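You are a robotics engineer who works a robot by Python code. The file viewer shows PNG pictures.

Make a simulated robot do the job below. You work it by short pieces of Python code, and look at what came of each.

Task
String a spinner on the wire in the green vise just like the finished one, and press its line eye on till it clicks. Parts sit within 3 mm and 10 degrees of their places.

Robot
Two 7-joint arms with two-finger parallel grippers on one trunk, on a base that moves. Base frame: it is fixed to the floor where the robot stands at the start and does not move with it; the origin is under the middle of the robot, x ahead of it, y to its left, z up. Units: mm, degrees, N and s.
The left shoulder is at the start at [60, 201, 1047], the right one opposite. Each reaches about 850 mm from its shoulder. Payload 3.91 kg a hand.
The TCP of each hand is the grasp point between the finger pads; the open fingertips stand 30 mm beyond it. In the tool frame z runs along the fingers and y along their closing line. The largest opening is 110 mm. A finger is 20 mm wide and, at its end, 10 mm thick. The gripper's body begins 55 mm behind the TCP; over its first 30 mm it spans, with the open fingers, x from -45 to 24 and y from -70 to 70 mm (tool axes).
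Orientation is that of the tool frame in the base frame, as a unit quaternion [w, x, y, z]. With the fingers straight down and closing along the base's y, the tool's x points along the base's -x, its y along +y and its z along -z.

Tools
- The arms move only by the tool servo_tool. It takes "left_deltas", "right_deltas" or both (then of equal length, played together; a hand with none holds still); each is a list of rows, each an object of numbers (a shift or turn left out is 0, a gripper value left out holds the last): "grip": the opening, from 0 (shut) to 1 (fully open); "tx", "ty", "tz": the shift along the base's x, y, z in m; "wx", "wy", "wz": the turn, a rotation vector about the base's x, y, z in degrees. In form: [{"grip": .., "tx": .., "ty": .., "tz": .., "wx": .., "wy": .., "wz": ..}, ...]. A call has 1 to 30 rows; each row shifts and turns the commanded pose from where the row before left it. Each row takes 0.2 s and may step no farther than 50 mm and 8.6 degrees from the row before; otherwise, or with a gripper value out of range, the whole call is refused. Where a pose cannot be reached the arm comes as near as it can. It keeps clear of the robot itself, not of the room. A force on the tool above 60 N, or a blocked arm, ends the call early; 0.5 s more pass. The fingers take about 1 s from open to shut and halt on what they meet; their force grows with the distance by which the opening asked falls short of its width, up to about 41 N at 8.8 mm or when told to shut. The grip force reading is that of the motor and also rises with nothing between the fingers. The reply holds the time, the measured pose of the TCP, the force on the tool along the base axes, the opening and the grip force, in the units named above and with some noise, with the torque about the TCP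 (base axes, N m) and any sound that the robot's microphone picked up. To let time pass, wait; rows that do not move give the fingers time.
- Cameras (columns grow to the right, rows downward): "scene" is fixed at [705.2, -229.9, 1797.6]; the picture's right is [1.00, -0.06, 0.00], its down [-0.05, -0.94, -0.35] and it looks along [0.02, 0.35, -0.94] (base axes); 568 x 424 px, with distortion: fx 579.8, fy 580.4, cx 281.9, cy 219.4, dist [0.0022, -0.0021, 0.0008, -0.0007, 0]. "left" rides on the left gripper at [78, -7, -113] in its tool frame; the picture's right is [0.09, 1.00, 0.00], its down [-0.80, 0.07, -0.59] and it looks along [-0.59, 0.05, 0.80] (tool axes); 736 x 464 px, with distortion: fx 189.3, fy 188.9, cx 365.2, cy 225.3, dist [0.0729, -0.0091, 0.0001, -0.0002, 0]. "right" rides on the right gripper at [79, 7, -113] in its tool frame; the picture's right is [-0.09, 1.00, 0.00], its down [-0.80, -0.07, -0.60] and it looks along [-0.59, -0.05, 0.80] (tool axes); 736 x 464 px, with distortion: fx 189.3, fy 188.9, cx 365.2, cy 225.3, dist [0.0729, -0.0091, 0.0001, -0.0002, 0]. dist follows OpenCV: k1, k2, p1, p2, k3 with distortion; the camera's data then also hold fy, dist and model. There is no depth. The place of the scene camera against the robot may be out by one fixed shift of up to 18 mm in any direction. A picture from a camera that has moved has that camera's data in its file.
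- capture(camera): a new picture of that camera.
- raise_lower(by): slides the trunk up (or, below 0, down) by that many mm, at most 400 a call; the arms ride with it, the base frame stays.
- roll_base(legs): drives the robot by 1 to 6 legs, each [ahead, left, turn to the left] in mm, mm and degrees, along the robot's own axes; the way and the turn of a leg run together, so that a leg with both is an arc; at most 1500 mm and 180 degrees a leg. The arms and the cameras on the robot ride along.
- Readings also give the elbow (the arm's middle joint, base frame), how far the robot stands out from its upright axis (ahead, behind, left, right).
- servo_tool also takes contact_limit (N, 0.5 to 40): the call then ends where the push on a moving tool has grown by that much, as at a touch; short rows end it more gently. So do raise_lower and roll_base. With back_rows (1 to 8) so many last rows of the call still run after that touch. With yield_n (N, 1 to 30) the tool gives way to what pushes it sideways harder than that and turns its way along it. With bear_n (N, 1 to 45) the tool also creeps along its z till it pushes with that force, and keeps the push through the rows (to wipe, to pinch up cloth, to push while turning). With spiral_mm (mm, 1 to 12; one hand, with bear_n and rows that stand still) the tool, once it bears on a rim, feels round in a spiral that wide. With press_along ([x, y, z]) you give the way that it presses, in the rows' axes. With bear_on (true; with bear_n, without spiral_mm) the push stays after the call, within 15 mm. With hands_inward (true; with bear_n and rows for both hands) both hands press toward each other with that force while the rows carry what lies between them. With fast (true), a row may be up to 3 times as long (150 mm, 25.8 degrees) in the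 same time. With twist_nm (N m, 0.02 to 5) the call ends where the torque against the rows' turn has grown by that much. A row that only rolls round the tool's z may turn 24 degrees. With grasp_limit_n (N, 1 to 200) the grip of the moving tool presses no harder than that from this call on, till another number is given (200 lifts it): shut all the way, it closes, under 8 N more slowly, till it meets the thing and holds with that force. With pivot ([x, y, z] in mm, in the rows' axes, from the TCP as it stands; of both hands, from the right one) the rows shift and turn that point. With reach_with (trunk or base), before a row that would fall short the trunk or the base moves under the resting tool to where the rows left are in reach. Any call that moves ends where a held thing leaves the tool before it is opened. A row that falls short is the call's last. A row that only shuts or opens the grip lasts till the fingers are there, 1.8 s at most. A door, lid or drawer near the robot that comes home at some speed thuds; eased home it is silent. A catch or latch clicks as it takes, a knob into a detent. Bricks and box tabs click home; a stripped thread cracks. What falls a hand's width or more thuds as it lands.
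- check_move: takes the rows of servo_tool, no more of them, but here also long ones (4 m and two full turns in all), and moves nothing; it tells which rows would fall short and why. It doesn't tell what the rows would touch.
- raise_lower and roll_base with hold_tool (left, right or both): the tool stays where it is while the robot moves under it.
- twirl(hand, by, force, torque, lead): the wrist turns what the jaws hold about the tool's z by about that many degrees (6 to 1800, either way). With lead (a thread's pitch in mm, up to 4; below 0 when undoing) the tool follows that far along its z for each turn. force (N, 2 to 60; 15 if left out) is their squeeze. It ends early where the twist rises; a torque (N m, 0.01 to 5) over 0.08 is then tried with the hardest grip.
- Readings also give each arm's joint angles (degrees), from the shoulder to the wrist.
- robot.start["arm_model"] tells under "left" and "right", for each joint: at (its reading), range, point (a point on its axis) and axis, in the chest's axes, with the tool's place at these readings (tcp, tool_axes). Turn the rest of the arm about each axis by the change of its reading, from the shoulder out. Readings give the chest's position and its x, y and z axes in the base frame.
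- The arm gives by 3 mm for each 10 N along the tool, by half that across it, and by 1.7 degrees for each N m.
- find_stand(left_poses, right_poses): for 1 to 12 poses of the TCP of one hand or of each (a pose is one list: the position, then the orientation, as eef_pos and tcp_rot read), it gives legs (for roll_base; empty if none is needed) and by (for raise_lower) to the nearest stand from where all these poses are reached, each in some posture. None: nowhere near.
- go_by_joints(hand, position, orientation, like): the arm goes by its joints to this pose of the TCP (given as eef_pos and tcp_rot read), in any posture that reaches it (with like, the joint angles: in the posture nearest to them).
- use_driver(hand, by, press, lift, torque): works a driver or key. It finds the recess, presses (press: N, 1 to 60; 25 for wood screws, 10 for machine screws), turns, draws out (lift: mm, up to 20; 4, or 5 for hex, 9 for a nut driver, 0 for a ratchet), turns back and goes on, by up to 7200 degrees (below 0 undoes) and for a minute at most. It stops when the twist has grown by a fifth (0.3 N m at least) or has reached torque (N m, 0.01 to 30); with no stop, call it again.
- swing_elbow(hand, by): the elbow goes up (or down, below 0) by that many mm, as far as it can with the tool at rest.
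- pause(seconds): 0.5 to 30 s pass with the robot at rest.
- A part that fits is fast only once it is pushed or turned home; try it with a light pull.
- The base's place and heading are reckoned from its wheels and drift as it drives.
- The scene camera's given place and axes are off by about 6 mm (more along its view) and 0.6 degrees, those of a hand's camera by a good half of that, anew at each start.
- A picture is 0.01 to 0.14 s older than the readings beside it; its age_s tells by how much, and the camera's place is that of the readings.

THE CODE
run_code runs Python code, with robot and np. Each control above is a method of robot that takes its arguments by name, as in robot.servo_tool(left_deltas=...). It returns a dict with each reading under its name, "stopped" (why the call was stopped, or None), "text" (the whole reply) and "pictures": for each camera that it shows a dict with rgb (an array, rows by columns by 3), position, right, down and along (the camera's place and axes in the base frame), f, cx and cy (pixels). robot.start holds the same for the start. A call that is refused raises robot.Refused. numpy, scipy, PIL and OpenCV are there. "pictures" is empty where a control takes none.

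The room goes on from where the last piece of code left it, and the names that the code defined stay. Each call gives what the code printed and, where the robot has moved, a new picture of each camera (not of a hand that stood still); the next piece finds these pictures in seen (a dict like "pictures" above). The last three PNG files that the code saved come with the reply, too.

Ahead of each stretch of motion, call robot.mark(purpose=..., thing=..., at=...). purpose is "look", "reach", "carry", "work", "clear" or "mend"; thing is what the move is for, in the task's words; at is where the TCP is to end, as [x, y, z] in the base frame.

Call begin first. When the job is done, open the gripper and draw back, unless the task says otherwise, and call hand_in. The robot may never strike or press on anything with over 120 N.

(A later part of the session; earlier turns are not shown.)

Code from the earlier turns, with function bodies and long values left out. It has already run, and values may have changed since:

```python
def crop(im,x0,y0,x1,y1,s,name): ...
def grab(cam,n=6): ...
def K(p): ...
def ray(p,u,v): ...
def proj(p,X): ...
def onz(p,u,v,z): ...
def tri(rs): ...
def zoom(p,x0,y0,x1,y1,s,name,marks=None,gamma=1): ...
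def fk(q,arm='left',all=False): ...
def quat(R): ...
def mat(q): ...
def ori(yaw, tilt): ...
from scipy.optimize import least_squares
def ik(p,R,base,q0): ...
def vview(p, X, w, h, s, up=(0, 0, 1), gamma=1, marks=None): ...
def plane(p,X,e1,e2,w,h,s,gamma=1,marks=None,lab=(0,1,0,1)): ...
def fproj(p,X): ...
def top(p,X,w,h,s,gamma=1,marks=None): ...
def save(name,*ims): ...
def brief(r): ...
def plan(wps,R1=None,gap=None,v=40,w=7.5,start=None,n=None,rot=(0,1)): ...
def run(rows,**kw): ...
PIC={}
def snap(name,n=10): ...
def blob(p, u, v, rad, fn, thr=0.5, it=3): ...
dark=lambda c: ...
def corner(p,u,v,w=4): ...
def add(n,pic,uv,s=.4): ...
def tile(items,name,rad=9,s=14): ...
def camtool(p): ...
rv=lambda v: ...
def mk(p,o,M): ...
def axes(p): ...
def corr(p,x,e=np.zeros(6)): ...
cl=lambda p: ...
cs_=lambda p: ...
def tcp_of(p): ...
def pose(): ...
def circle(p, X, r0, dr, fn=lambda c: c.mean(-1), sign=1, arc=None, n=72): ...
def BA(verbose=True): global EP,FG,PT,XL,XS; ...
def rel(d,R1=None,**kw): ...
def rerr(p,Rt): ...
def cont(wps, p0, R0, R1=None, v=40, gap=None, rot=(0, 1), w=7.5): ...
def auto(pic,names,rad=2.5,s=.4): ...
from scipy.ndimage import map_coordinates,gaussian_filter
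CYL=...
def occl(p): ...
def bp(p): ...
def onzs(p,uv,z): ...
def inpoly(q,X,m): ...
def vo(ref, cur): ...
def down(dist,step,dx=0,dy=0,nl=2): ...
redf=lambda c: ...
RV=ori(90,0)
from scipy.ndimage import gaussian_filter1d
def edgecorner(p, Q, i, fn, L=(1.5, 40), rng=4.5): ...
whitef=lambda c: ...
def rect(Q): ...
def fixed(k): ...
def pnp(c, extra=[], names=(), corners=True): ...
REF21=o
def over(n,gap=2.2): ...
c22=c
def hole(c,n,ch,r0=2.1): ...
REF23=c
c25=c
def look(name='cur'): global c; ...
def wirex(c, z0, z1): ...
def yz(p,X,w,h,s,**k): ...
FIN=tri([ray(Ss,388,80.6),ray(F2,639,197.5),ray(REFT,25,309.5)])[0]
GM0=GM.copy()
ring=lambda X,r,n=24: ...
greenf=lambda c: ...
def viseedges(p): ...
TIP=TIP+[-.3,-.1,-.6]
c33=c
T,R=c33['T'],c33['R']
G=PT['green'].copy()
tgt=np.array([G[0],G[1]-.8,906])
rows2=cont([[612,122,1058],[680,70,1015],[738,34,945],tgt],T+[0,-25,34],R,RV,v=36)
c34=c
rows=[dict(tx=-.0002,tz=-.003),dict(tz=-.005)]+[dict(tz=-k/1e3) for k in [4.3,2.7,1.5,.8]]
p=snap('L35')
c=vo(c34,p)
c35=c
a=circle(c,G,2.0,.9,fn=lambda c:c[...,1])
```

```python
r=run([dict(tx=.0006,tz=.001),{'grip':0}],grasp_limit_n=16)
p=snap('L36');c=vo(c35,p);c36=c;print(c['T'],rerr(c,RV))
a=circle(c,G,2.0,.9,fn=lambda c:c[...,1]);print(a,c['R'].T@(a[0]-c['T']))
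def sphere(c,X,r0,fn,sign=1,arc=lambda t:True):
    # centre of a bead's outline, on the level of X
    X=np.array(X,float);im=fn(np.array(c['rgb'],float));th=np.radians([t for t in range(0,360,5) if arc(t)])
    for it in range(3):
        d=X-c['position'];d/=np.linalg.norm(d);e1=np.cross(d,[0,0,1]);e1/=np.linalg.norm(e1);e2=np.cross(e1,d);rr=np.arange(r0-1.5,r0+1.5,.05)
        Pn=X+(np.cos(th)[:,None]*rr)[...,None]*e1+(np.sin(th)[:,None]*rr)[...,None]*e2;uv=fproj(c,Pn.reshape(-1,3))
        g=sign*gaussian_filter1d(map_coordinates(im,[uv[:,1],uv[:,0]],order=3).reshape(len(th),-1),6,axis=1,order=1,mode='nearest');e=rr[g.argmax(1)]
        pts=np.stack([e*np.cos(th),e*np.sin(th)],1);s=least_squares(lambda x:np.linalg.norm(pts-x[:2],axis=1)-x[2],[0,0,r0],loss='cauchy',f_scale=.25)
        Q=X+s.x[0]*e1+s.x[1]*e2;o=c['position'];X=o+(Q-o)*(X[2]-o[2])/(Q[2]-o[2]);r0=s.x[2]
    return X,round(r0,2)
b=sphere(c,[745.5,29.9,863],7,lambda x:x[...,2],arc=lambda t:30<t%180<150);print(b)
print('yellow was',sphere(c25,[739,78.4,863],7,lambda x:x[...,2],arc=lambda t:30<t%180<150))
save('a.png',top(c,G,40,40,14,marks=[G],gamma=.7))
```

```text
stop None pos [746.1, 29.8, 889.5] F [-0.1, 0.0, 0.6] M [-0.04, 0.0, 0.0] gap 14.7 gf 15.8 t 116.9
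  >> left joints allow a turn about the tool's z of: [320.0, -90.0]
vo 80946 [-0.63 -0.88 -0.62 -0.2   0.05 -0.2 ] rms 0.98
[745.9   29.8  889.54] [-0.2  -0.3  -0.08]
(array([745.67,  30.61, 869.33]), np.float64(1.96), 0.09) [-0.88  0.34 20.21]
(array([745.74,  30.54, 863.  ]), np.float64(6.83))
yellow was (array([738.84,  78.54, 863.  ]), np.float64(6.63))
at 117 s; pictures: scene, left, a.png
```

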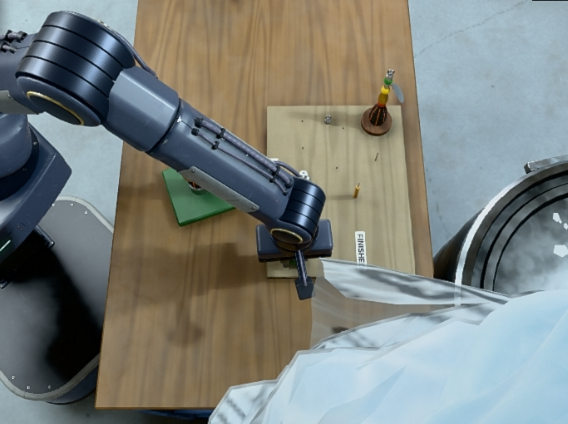

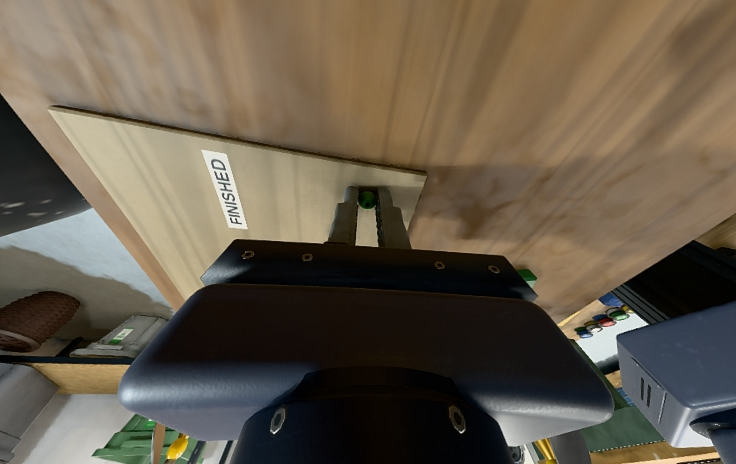

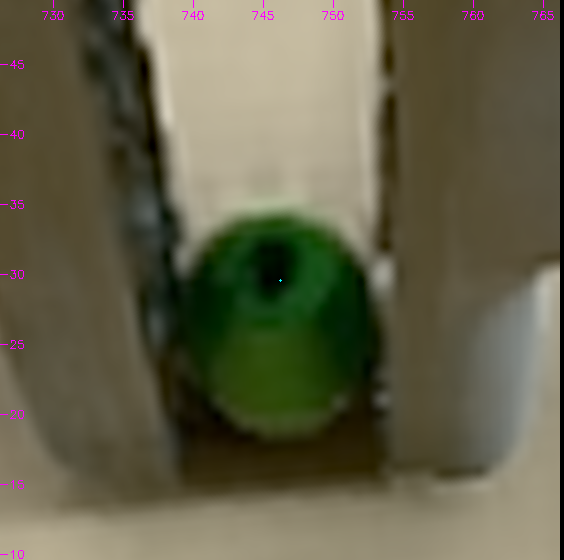

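```python
T,R=c['T'],c['R'];RH=R.copy()
held=R.T@(np.array([745.72,30.55,856.5])-T);heldtop=R.T@(np.array([745.7,30.6,869.33])-T);print(held)
TIP=np.array([593.4,175.5,1025.8])
robot.mark(purpose='carry',thing='green bead',at=[594,175,1039])
rows=[{'tz':d/1e3} for d in [2,5,11]]
tgt=TIP-R@held+[-.3,.8,4]
rows+=cont([T+[-6,6,60],[690,84,1035],[625,146,1074],tgt],T+[0,0,18],R,rv([-.15,-.4,0])@R)
r=run(rows)
n=look('L37');c37=c
g=c['T']+c['R']@heldtop
print(g,sphere(c,g-[0,0,6.33],7,lambda x:x[...,2],arc=lambda t:30<t<150))
save('a.png',top(c,g+[0,-10,0],30,50,16,marks=[g],gamma=.7),vview(c,TIP+[0,0,-40],70,140,6,marks=[TIP],gamma=.8))
```

```text
[-0.87  0.35 33.03]
stop None pos [593.9, 176.6, 1063.2] F [0.0, 0.2, 0.8] M [0.02, -0.01, 0.02] gap 14.7 gf 15.4 t 119.8
  >> left joints allow a turn about the tool's z of: [340.0, -40.0]
vo 46416 [-1.02 -0.67  0.27  0.09  0.08  0.13] rms 1.1
T [ 593.58  174.36 1063.3 ] rot [ 0.06 -0.03  0.28] need [-0.02  0.36 -4.47]
[ 593.39  175.18 1043.1 ] (array([ 593.49,  174.27, 1036.77]), np.float64(7.59))
at 120 s; pictures: scene, left, a.png
```

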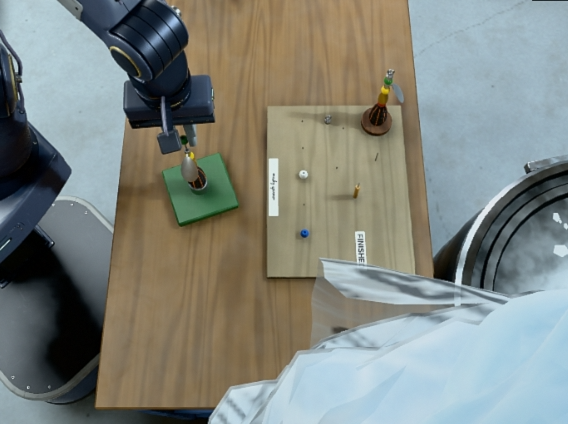

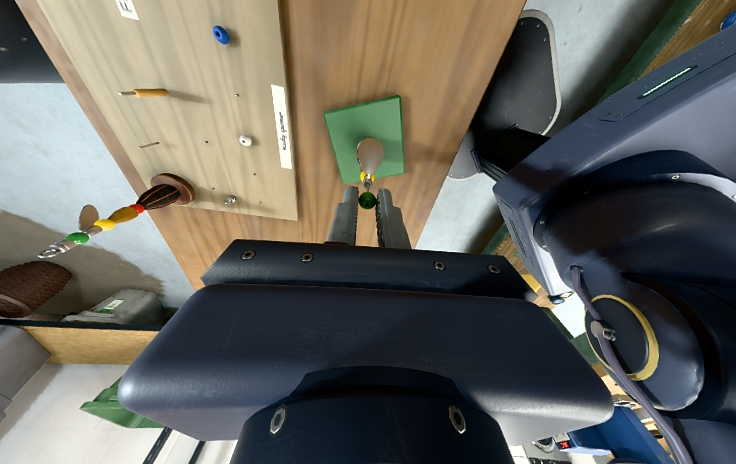

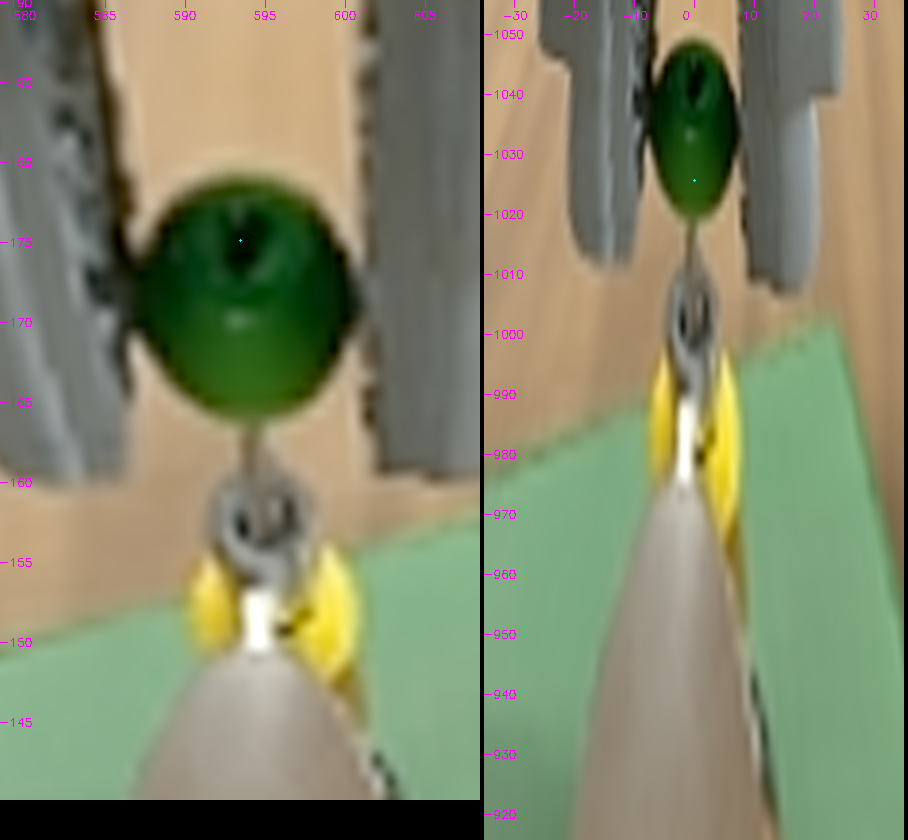

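```python
r=run(down(3,1.5,-.05,.45)+down(4,1)+down(14,2)+down(9,1),contact_limit=4)
n=look('L38');c38=c;save('a.png',vview(c,TIP+[0,0,-40],70,140,6,marks=[TIP],gamma=.8),top(c,TIP+[0,-3,0],16,24,25,marks=[TIP],gamma=.7))
```

```text
stop stopped in row 19 (left hand): the force on the tool changed by as much as was asked; the commanded pose now lies on the row's line, as far along as the tool got pos [594.5, 175.9, 1038.6] F [-0.6, 1.1, 0.8] M [0.07, 0.02, 0.04] gap 14.7 gf 15.6 t 124.1
  >> left joints allow a turn about the tool's z of: [300.0, -40.0]
  >> stopped in row 19 (left hand): the force on the tool changed by as much as was asked; the commanded pose now lies on the row's line, as far along as the tool got
vo 45785 [-0.98 -2.75  0.11 -0.02  0.12  0.08] rms 1.11
T [ 593.62  174.45 1038.03] rot [0.09 0.02 0.29] need [-0.03  0.24 20.8 ]
at 124 s; pictures: scene, left, a.png
```

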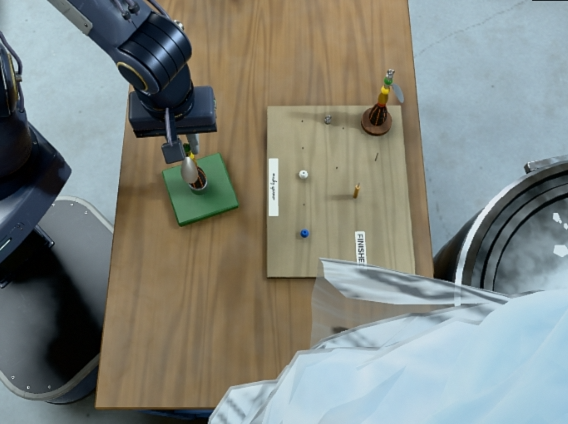

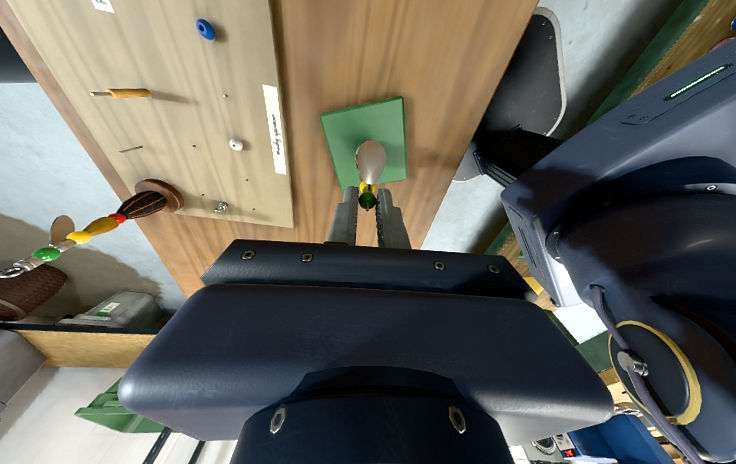

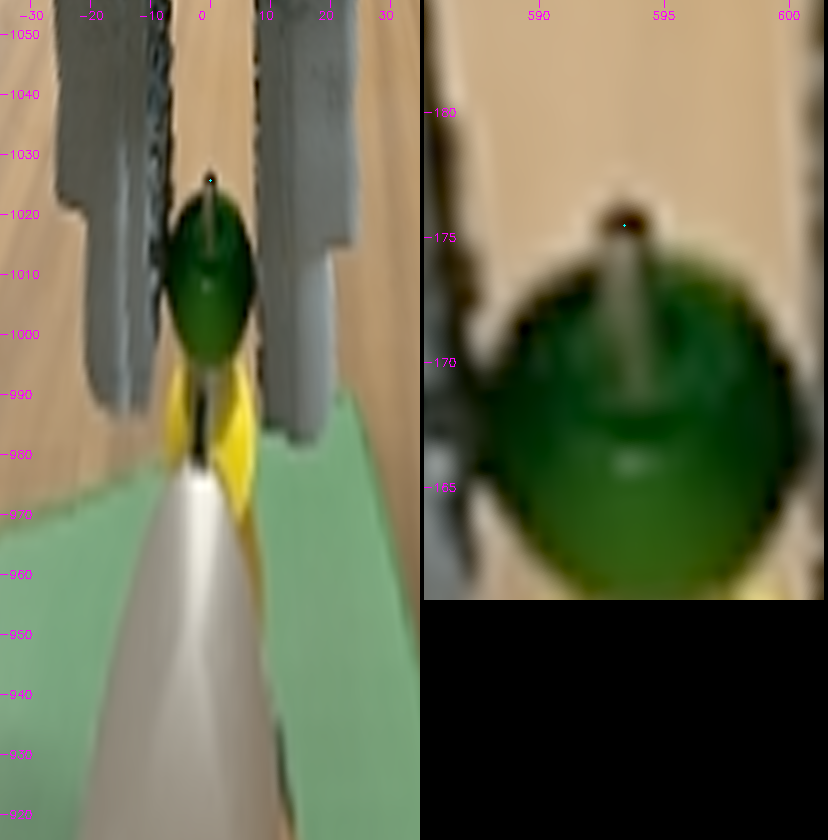

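```python
T,R=c38['T'],c38['R'];RE=ori(-2,0);E=np.array([831.7,290.8,867.])
tgt=np.array([E[0],E[1],918])
rows=[dict(tz=.004),dict(tz=.010),dict(tz=.014)]
rows2=cont([[612,186,1080],[720,245,1045],[815,286,965],tgt],T+[0,0,28],R,RE,v=36,rot=(0,.84),w=8.4)
print(len(rows2),robot.check_move(left_deltas=rows+rows2+down(28,28))['text'])
robot.mark(purpose='clear',thing='green bead',at=list(T+[0,0,28]))
r=run([{'grip':24/110}])
robot.mark(purpose='reach',thing='line eye',at=[E[0],E[1],891])
r=run(rows+rows2)
p=snap('L39');c=vo(c22,p);c39=c;print(c['T'],tgt,rerr(c,RE))
save('a.png',top(c,E,44,44,16,marks=ring(E,5.3)))
```

```text
15 every row is in reach
stop None pos [594.5, 175.7, 1038.2] F [-0.1, -0.1, 0.2] M [0.02, 0.02, 0.02] gap 24.1 gf 0.1 t 124.8
  >> left_mean force: [-0.15, 0.63, 0.76]
  >> right_mean force: [-0.2, -0.04, 0.18]
  >> left joints allow a turn about the tool's z of: [300.0, -40.0]
stop None pos [832.9, 293.1, 917.2] F [0.0, -0.2, 0.3] M [0.03, 0.0, 0.01] gap 24.1 gf 0.0 t 128.6
  >> left joints allow a turn about the tool's z of: [180.0, -210.0]
code22:37: RuntimeWarning: invalid value encountered in cast
  q=np.round(fproj(c,X)).astype(int);ok&=(q[:,0]>0)&(q[:,0]<736)&(q[:,1]>0)&(q[:,1]<464);q[~ok]=0;ok&=occl(c)[q[:,1],q[:,0]]==0
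vo 16185 [-1.76 -1.21 -0.71  0.01 -0.36 -0.08] rms 1.8
[830.69 292.25 916.37] [831.7 290.8 918. ] [-0.65 -0.24  0.13]
at 129 s; pictures: scene, left, a.png
```

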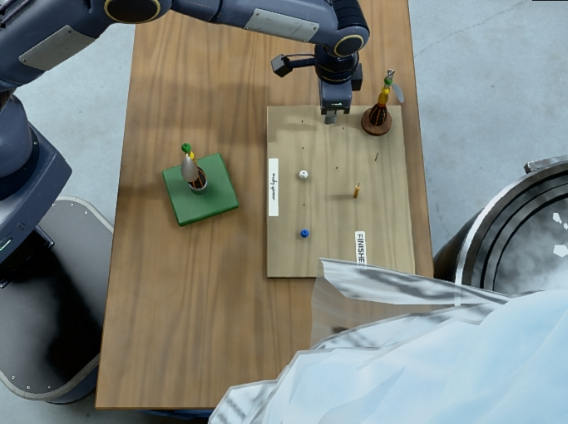

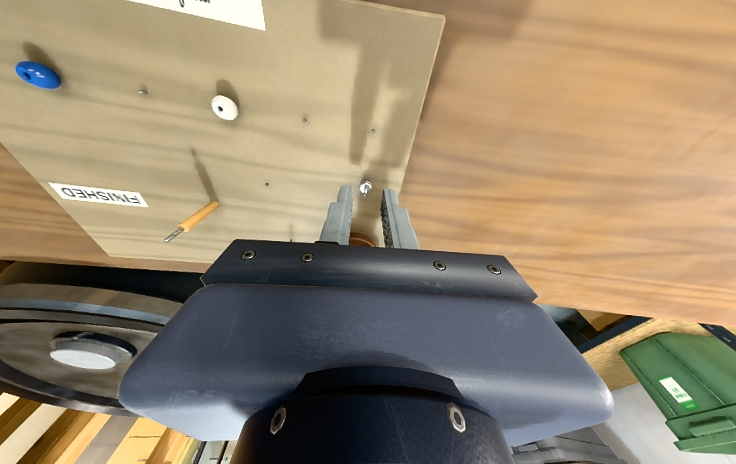

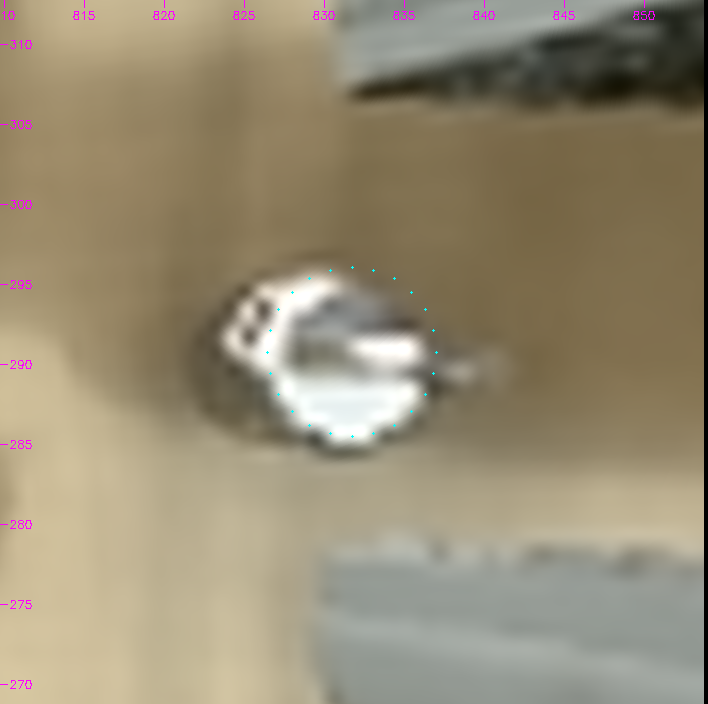

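```python
c=pnp(c39,[hole(c39,'white',1,1.9),hole(c39,'blue',2)],['p1','p2','p5']);REF39=c;print(c['T'],rerr(c,RE))
e=onz(c,*fproj(c39,[831.3,290.3,867])[0],867);print(e)
rows=plan([[e[0],e[1]-.3,906],[e[0],e[1]-.3,890.6]],RE,start=(c['T'],c['R']),v=6,rot=(0,.6))
r=run(rows,contact_limit=4)
p=snap('L40',16);c=vo(REF39,p);c40=c;print(c['T'],rerr(c,RE))
save('a.png',top(c,e,36,36,20,marks=ring(e,5.3)+ring([e[0],e[1],856.6],5.3),gamma=.8))
```

```text
pnp 9 [0.4  0.2  1.76 0.26 0.52 0.01] 3.6
[831.1  292.45 918.13] [-0.39  0.28  0.13]
[832.07 290.74 867.  ]
stop None pos [835.1, 290.7, 890.0] F [-0.1, -0.2, 0.8] M [-0.01, -0.02, 0.0] gap 24.1 gf 0.1 t 130.4
  >> left joints allow a turn about the tool's z of: [180.0, -210.0]
vo 61894 [-1.42 -1.36  0.93  0.23  0.26 -0.  ] rms 0.95
[832.58 290.65 890.2 ] [ 0.13  0.28 -0.34]
at 130 s; pictures: scene, left, a.png
```

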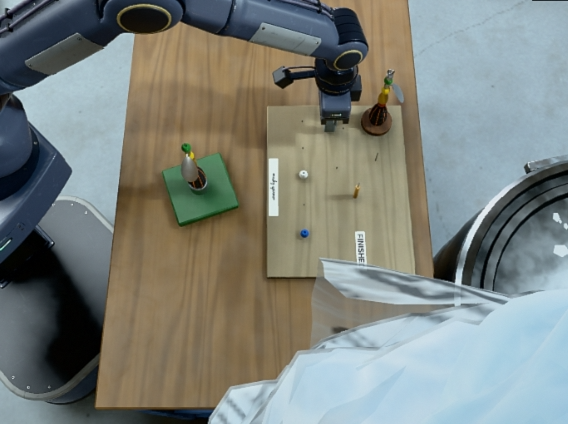

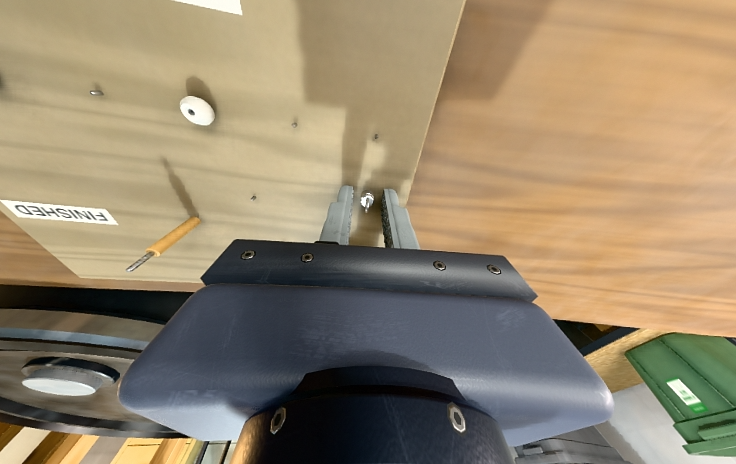

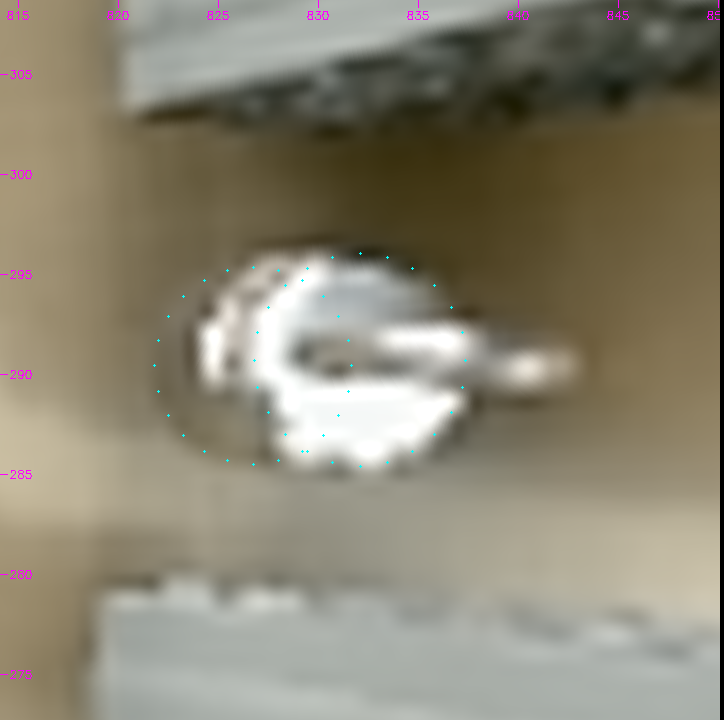

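```python
r=run([{'grip':0}],grasp_limit_n=40)
p=snap('L41',16);c=vo(c40,p);c41=c;print(c['T'],rerr(c,RE))
save('a.png',top(c,e,36,26,20,marks=ring(e,5.3)+ring([e[0],e[1],856.6],5.3),gamma=.6),top(c40,e,36,26,20,gamma=.6))
```

```text
stop None pos [834.9, 291.0, 890.3] F [-0.5, 0.3, -1.1] M [-0.02, 0.03, 0.05] gap 9.8 gf 41.1 t 131.4
  >> left_mean force: [0.14, 0.11, -0.04]
  >> right_mean force: [-0.3, 0.13, 0.06]
  >> left joints allow a turn about the tool's z of: [180.0, -210.0]
vo 67699 [-2.73 -0.11  1.51  0.14  0.24  0.03] rms 0.67
[832.29 290.96 890.51] [ 0.14  0.09 -0.33]
at 131 s; pictures: scene, left, a.png
```

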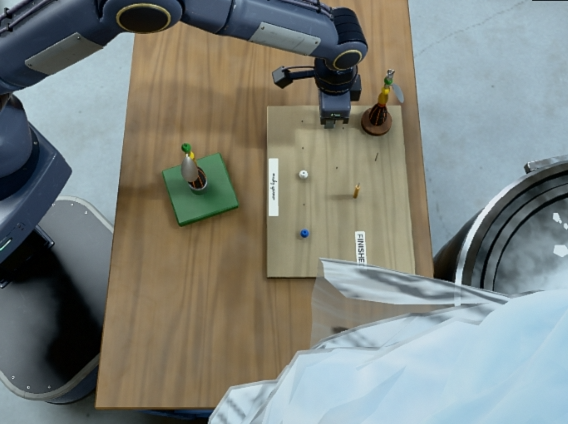

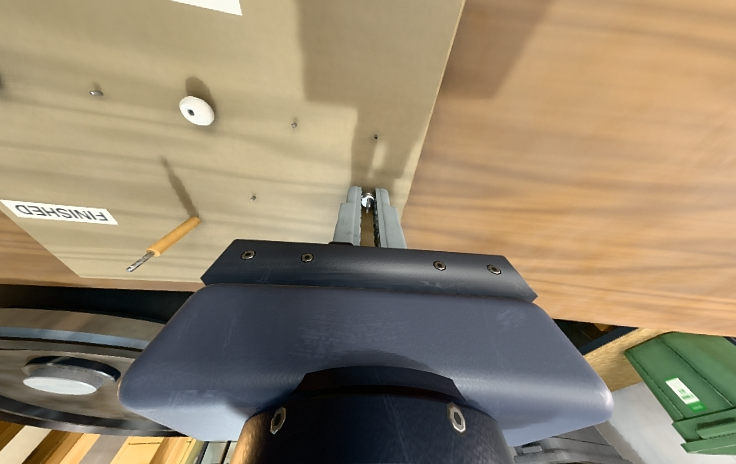

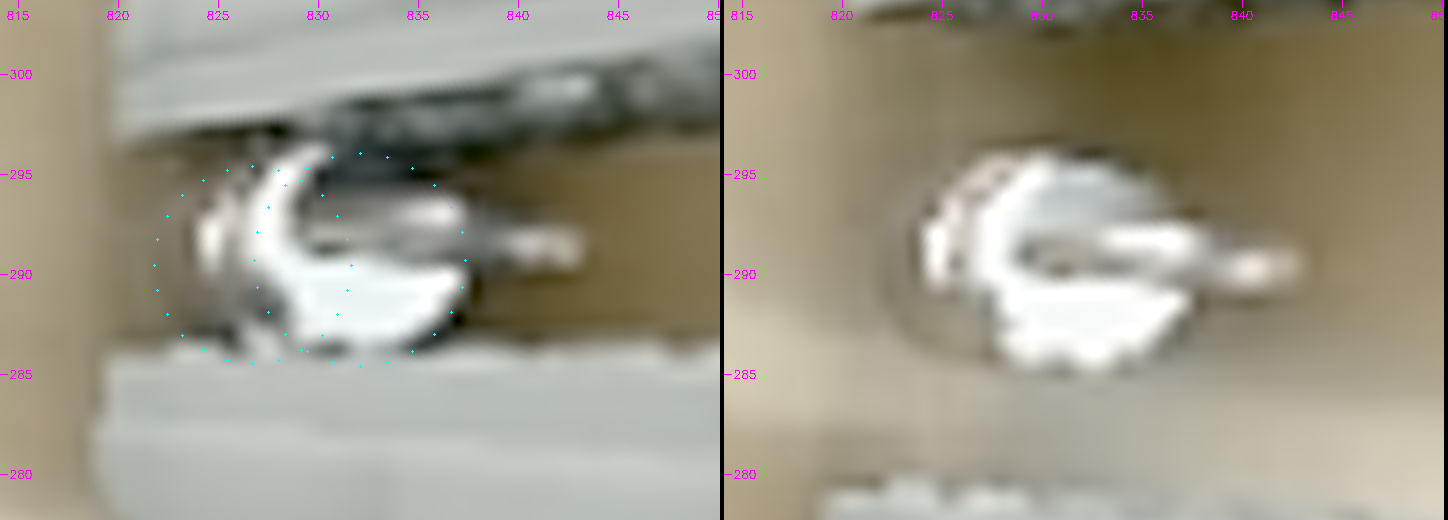

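```python
T,R=c41['T'],c41['R']
print(R.T@(np.array([832.1,291.55,856.6])-T))
held=np.array([.35,.5,33.6]);heldtop=held-[0,0,10.4]
RH=ori(93,0)
robot.mark(purpose='carry',thing='line eye',at=[594,176,1060])
rows=[{'tz':d/1e3} for d in [2,5,11]]
tgt=TIP-RH@held+[0,0,13]
rows+=cont([T+[-14,-5,60],[730,242,1040],[635,195,1078],tgt],T+[0,0,18],R,RH,rot=(.06,.97),w=8.4)
print(len(rows),robot.check_move(left_deltas=rows)['text'])
r=run(rows)
REF=c37
n=look('L42');c42=c;c2=vo(REF21,PIC['L42']);print(TIP-(c2['T']+c2['R']@held))
g=c['T']+c['R']@heldtop;gb=c['T']+c['R']@held
save('a.png',top(c,g+[0,-5,0],26,40,20,marks=ring(g,5.3)+ring(gb,5.3),gamma=.8),top(c,TIP,26,40,20,marks=[TIP],gamma=.8))
```

```text
[ 0.16  0.5  33.91]
18 every row is in reach
stop None pos [594.0, 177.4, 1072.7] F [0.2, 0.3, 0.1] M [0.0, -0.01, 0.0] gap 9.8 gf 41.6 t 135.4
  >> left joints allow a turn about the tool's z of: [350.0, -30.0]
vo 44160 [-0.72 -1.84  0.49  0.04  0.06  0.03] rms 0.94
T [ 593.76  175.44 1073.  ] rot [ 0.58 -0.11  0.07] need [  0.06   0.09 -13.6 ]
vo 46950 [-0.71 -1.86  0.52  0.04  0.06  0.04] rms 1.14
[  0.05   0.11 -13.64]
at 135 s; pictures: scene, left, a.png
```

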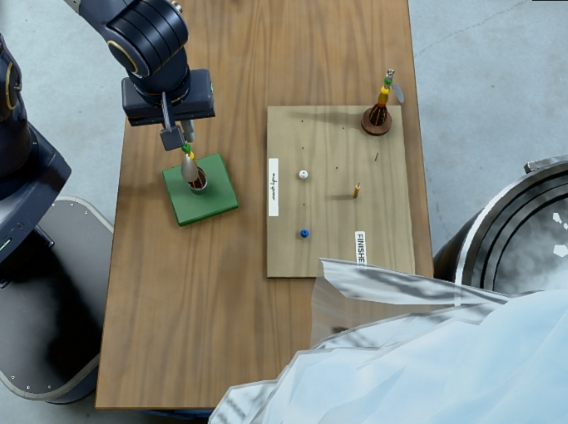

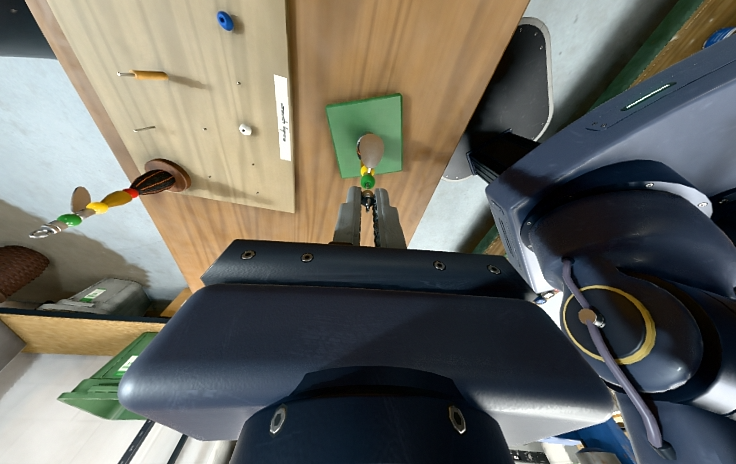

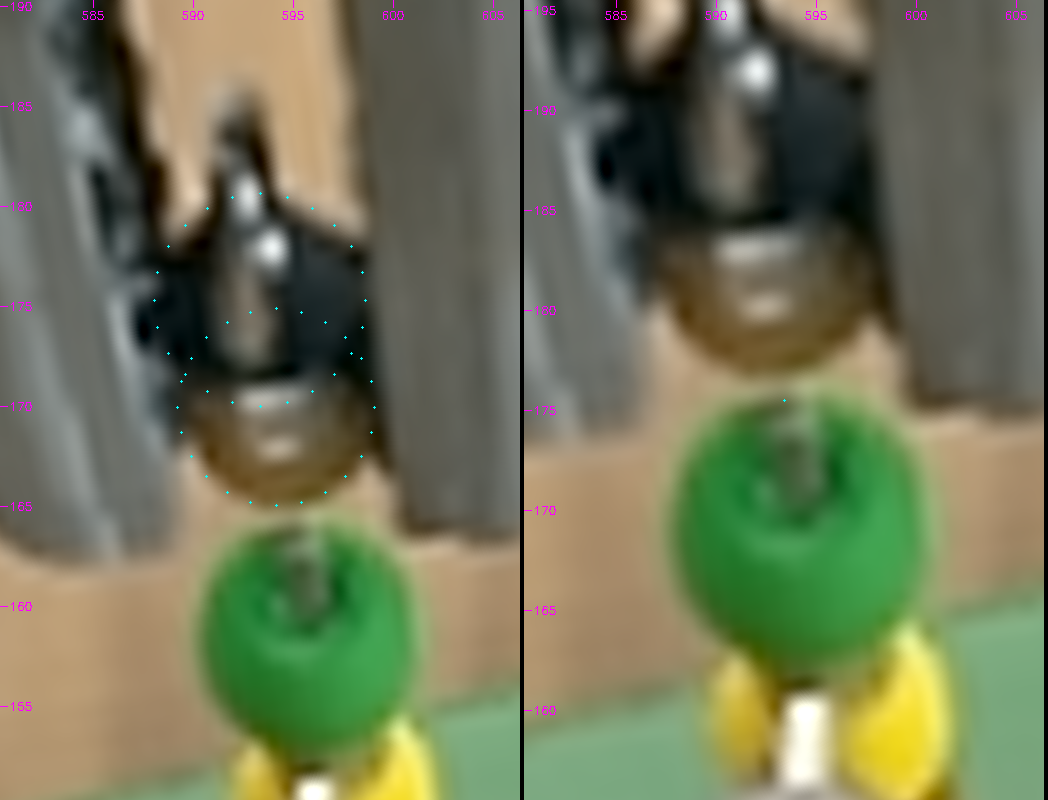

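```python
TIP=np.array([593.5,175.45,1025.8])
r=run(over([.15,.05,-13.6],gap=1.6))
n=look()
```

```text
stop None pos [594.6, 175.1, 1061.4] F [0.2, -1.2, 0.1] M [-0.06, 0.0, -0.01] gap 9.8 gf 41.0 t 136.5
  >> left joints allow a turn about the tool's z of: [350.0, -30.0]
vo 44083 [ 0.08 -1.29 -0.16  0.11  0.1   0.01] rms 0.92
T [ 594.71  174.33 1061.01] rot [ 0.63 -0.06  0.02] need [-0.77  1.13 -1.61]
at 137 s; pictures: scene, left
```

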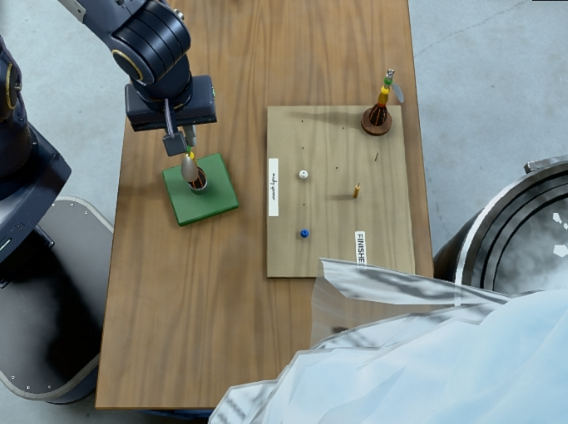

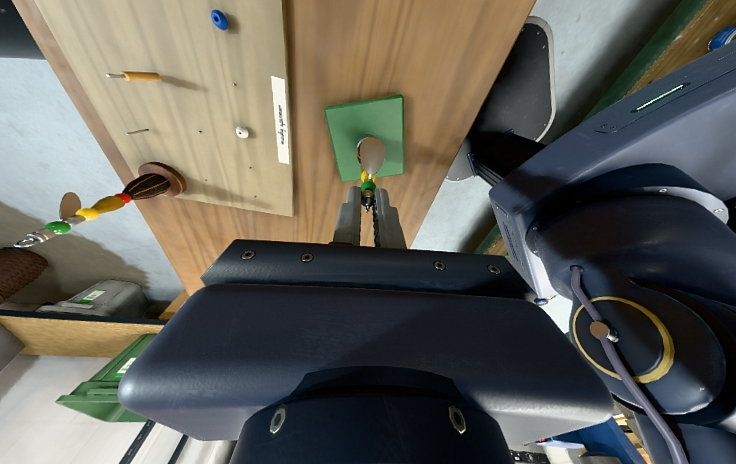

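```python
robot.mark(purpose='work',thing='line eye',at=[594,176,1051])
r=run([dict(tx=-.00035,ty=.0005),dict(tx=-.00035,ty=.0005,tz=-.0003)]+down(11,.8),contact_limit=4)
n=look()
```

```text
stop stopped in row 13 (left hand): the force on the tool changed by as much as was asked; the commanded pose now lies on the row's line, as far along as the tool got pos [594.3, 178.2, 1052.3] F [-0.7, 1.8, -1.0] M [0.01, 0.03, 0.0] gap 9.8 gf 40.8 t 139.6
  >> left joints allow a turn about the tool's z of: [350.0, -40.0]
  >> heard: snap
  >> stopped in row 13 (left hand): the force on the tool changed by as much as was asked; the commanded pose now lies on the row's line, as far along as the tool got
vo 42973 [-0.02 -1.48 -0.65  0.04  0.06  0.09] rms 0.92
T [ 593.49  175.49 1052.97] rot [ 0.58 -0.    0.03] need [ 0.49 -0.01  6.43]
at 140 s; pictures: scene, left
```

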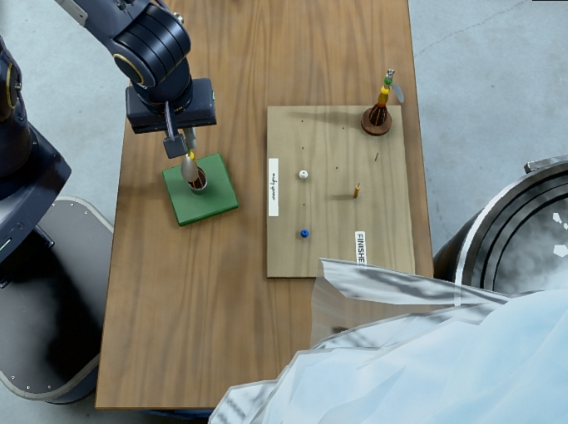

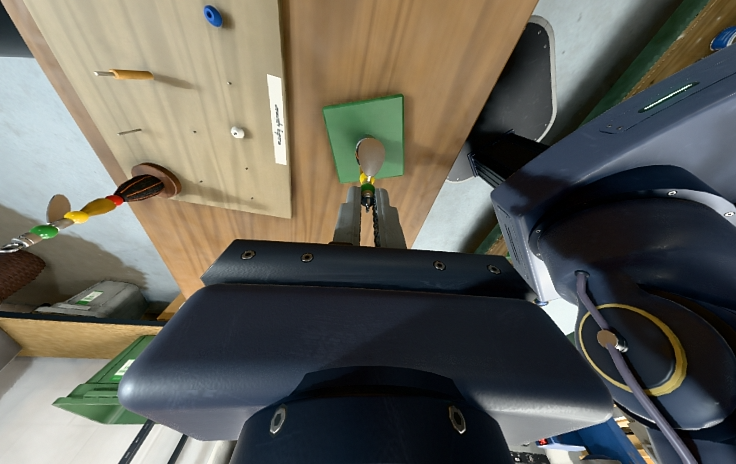

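```python
c43=c
r=run(down(6,.6,.15,.1),contact_limit=12)
n=look();c44=c
zoom(np.hstack([c42['rgb'][160:215,350:390],c43['rgb'][160:215,350:390],c['rgb'][160:215,350:390]]),0,0,120,55,11,'a.png',gamma=.7)
```

```text
stop stopped in row 10 (left hand): the force on the tool changed by as much as was asked; the commanded pose now lies on the row's line, as far along as the tool got pos [594.4, 178.2, 1052.2] F [-2.5, 2.5, 2.4] M [-0.01, 0.1, 0.0] gap 9.8 gf 40.9 t 142.1
  >> left joints allow a turn about the tool's z of: [350.0, -40.0]
  >> stopped in row 10 (left hand): the force on the tool changed by as much as was asked; the commanded pose now lies on the row's line, as far along as the tool got
vo 42838 [-0.12 -1.61 -0.58  0.06 -0.04  0.06] rms 0.94
T [ 593.6   175.46 1052.9 ] rot [0.6  0.16 0.07] need [0.47 0.01 6.5 ]
at 142 s; pictures: scene, a.png
```

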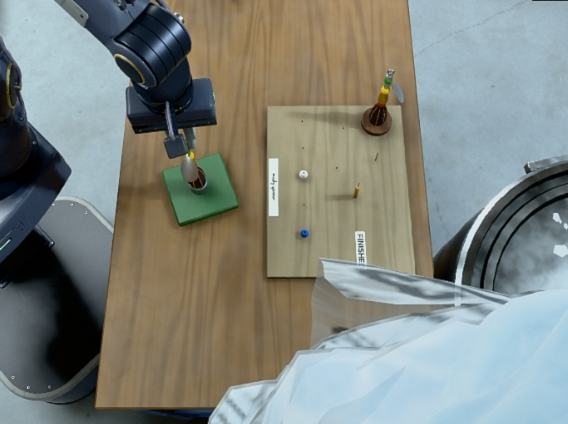

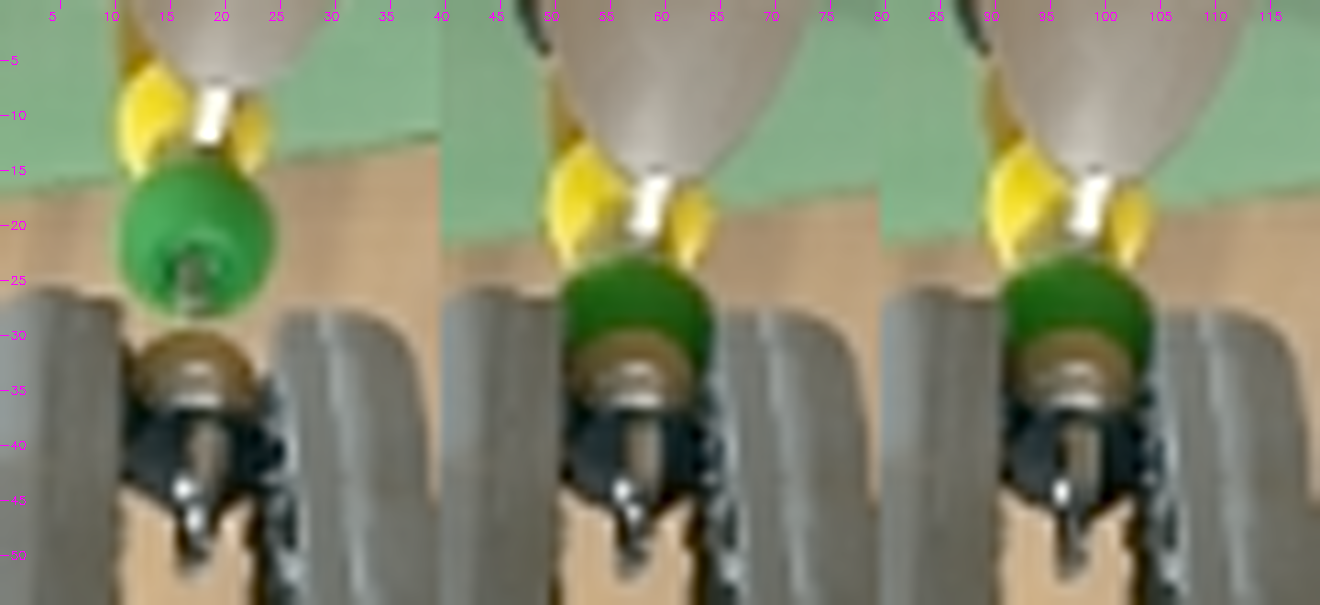

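```python
r=run([dict(tx=-.00015,ty=.00015,tz=.0005)]*2+[dict(tz=.0005)]*2+[{}]*3,contact_limit=8)
n=look();c45=c
zoom(np.hstack([c44['rgb'][160:215,350:390],c['rgb'][160:215,350:390]]),0,0,80,55,11,'a.png',gamma=.7)
```

```text
stop None pos [594.4, 178.2, 1052.2] F [-0.7, 1.2, -4.2] M [-0.02, 0.01, -0.04] gap 9.8 gf 40.7 t 143.6
  >> left_mean force: [-0.22, 0.69, -4.46]
  >> right_mean force: [0.5, 0.08, 0.32]
  >> left joints allow a turn about the tool's z of: [350.0, -30.0]
vo 42806 [ 0.62 -1.9  -0.21  0.12  0.11  0.08] rms 0.91
T [ 593.56  175.57 1052.93] rot [0.61 0.03 0.04] need [ 0.44 -0.09  6.47]
at 144 s; pictures: scene, a.png
```

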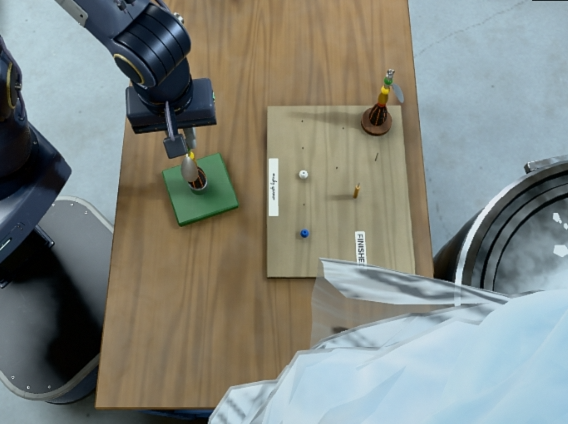

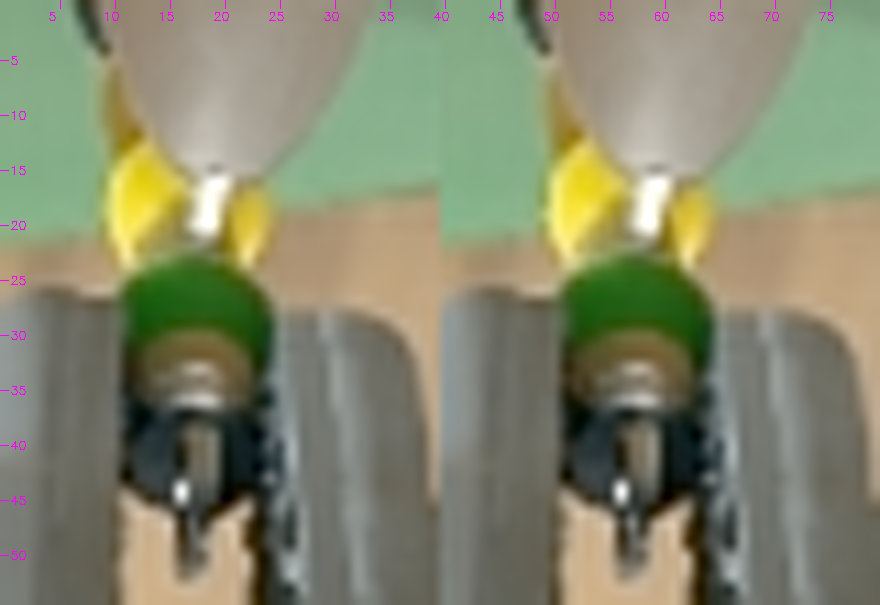

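```python
T,R=c['T'],c['R']
rows=[dict(tz=.004),dict(tz=.012),dict(tz=.022)]+cont([[585,180,1118],[495,215,1140]],T+[0,0,38],R,ori(80,0),v=34)
print(robot.check_move(left_deltas=rows)['text'])
robot.mark(purpose='clear',thing='line eye',at=[495,215,1140])
r=run([dict(tz=-.0012),{'grip':45/110}])
r=run(rows)
p=snap('L46',16);c=vo(REF21,p);Sf=cs_(grab('scene',16))
save('a.png',vview(Sf,[593.5,175.5,965],80,180,5),vview(Sf,[FIN[0],FIN[1],946],80,180,5),vview(c,[593.5,175.5,965],80,180,5))
Rf=grab('right',12);zoom(Rf,660,20,736,120,8,'b.png')
print(viseedges(c))
```

```text
every row is in reach
stop None pos [594.5, 177.9, 1052.6] F [-0.6, 0.0, -0.4] M [0.0, 0.05, 0.0] gap 44.9 gf 0.0 t 144.7
  >> left joints allow a turn about the tool's z of: [350.0, -30.0]
stop None pos [496.0, 219.1, 1140.0] F [1.2, -0.2, 0.6] M [0.01, 0.01, 0.05] gap 44.9 gf 0.0 t 147.5
  >> left joints allow a turn about the tool's z of: [340.0, -140.0]
vo 41338 [-1.1  -0.45 -0.61 -0.16  0.07 -0.05] rms 1.76
[-1.65 -1.89 -1.53 -1.02 -3.39]
at 148 s; pictures: scene, left, a.png, b.png
```

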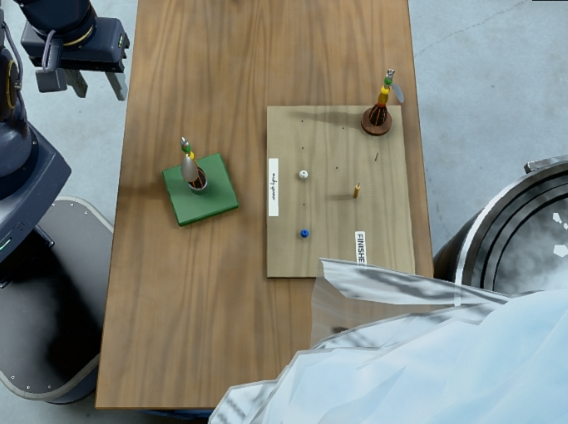

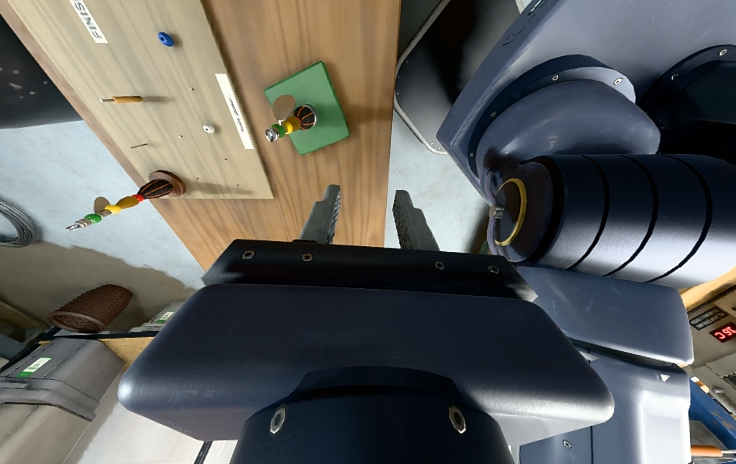

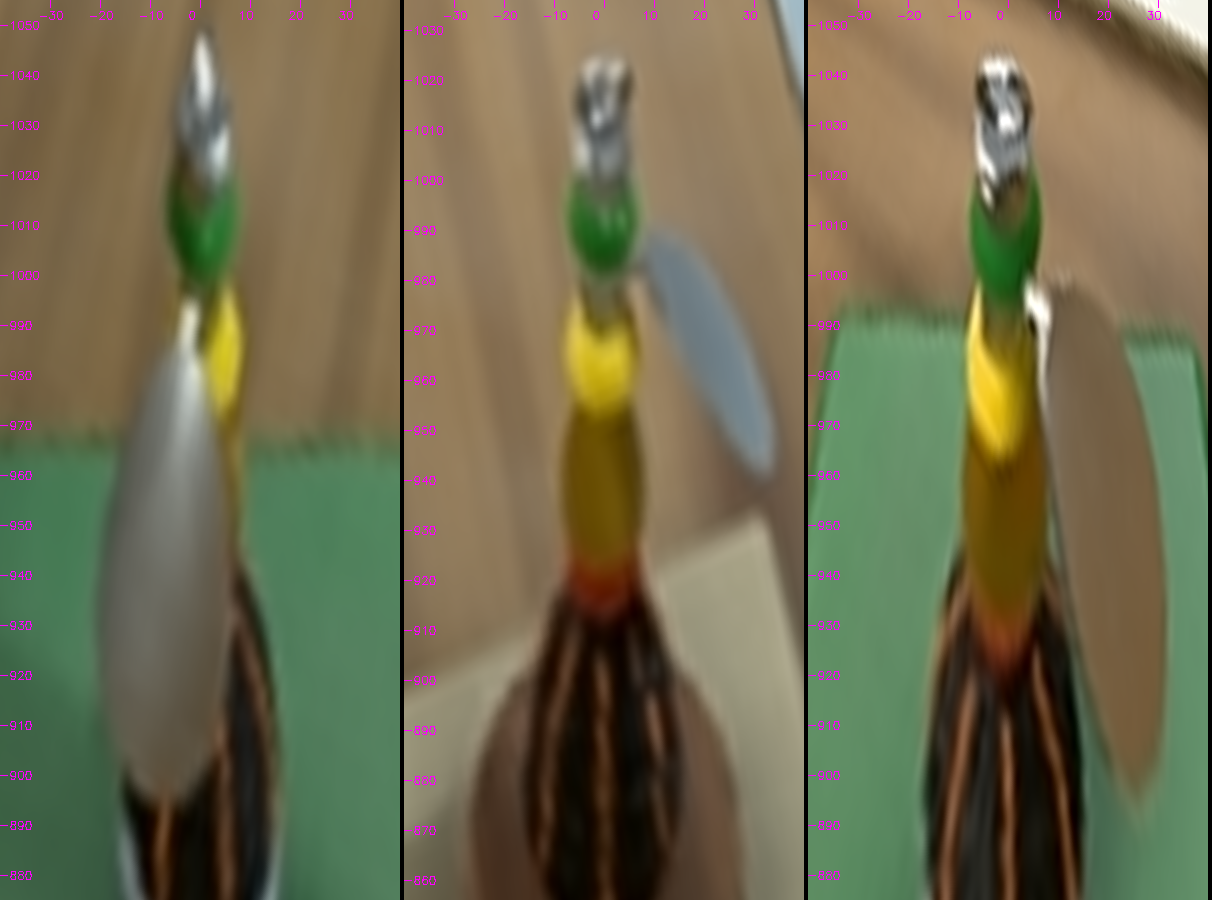

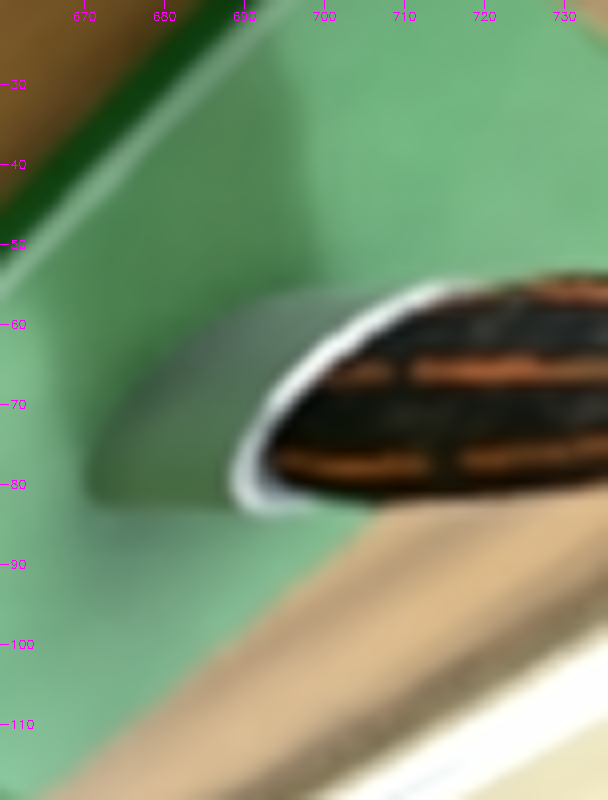

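Request:
hand_in()

```text
Handed in.
```

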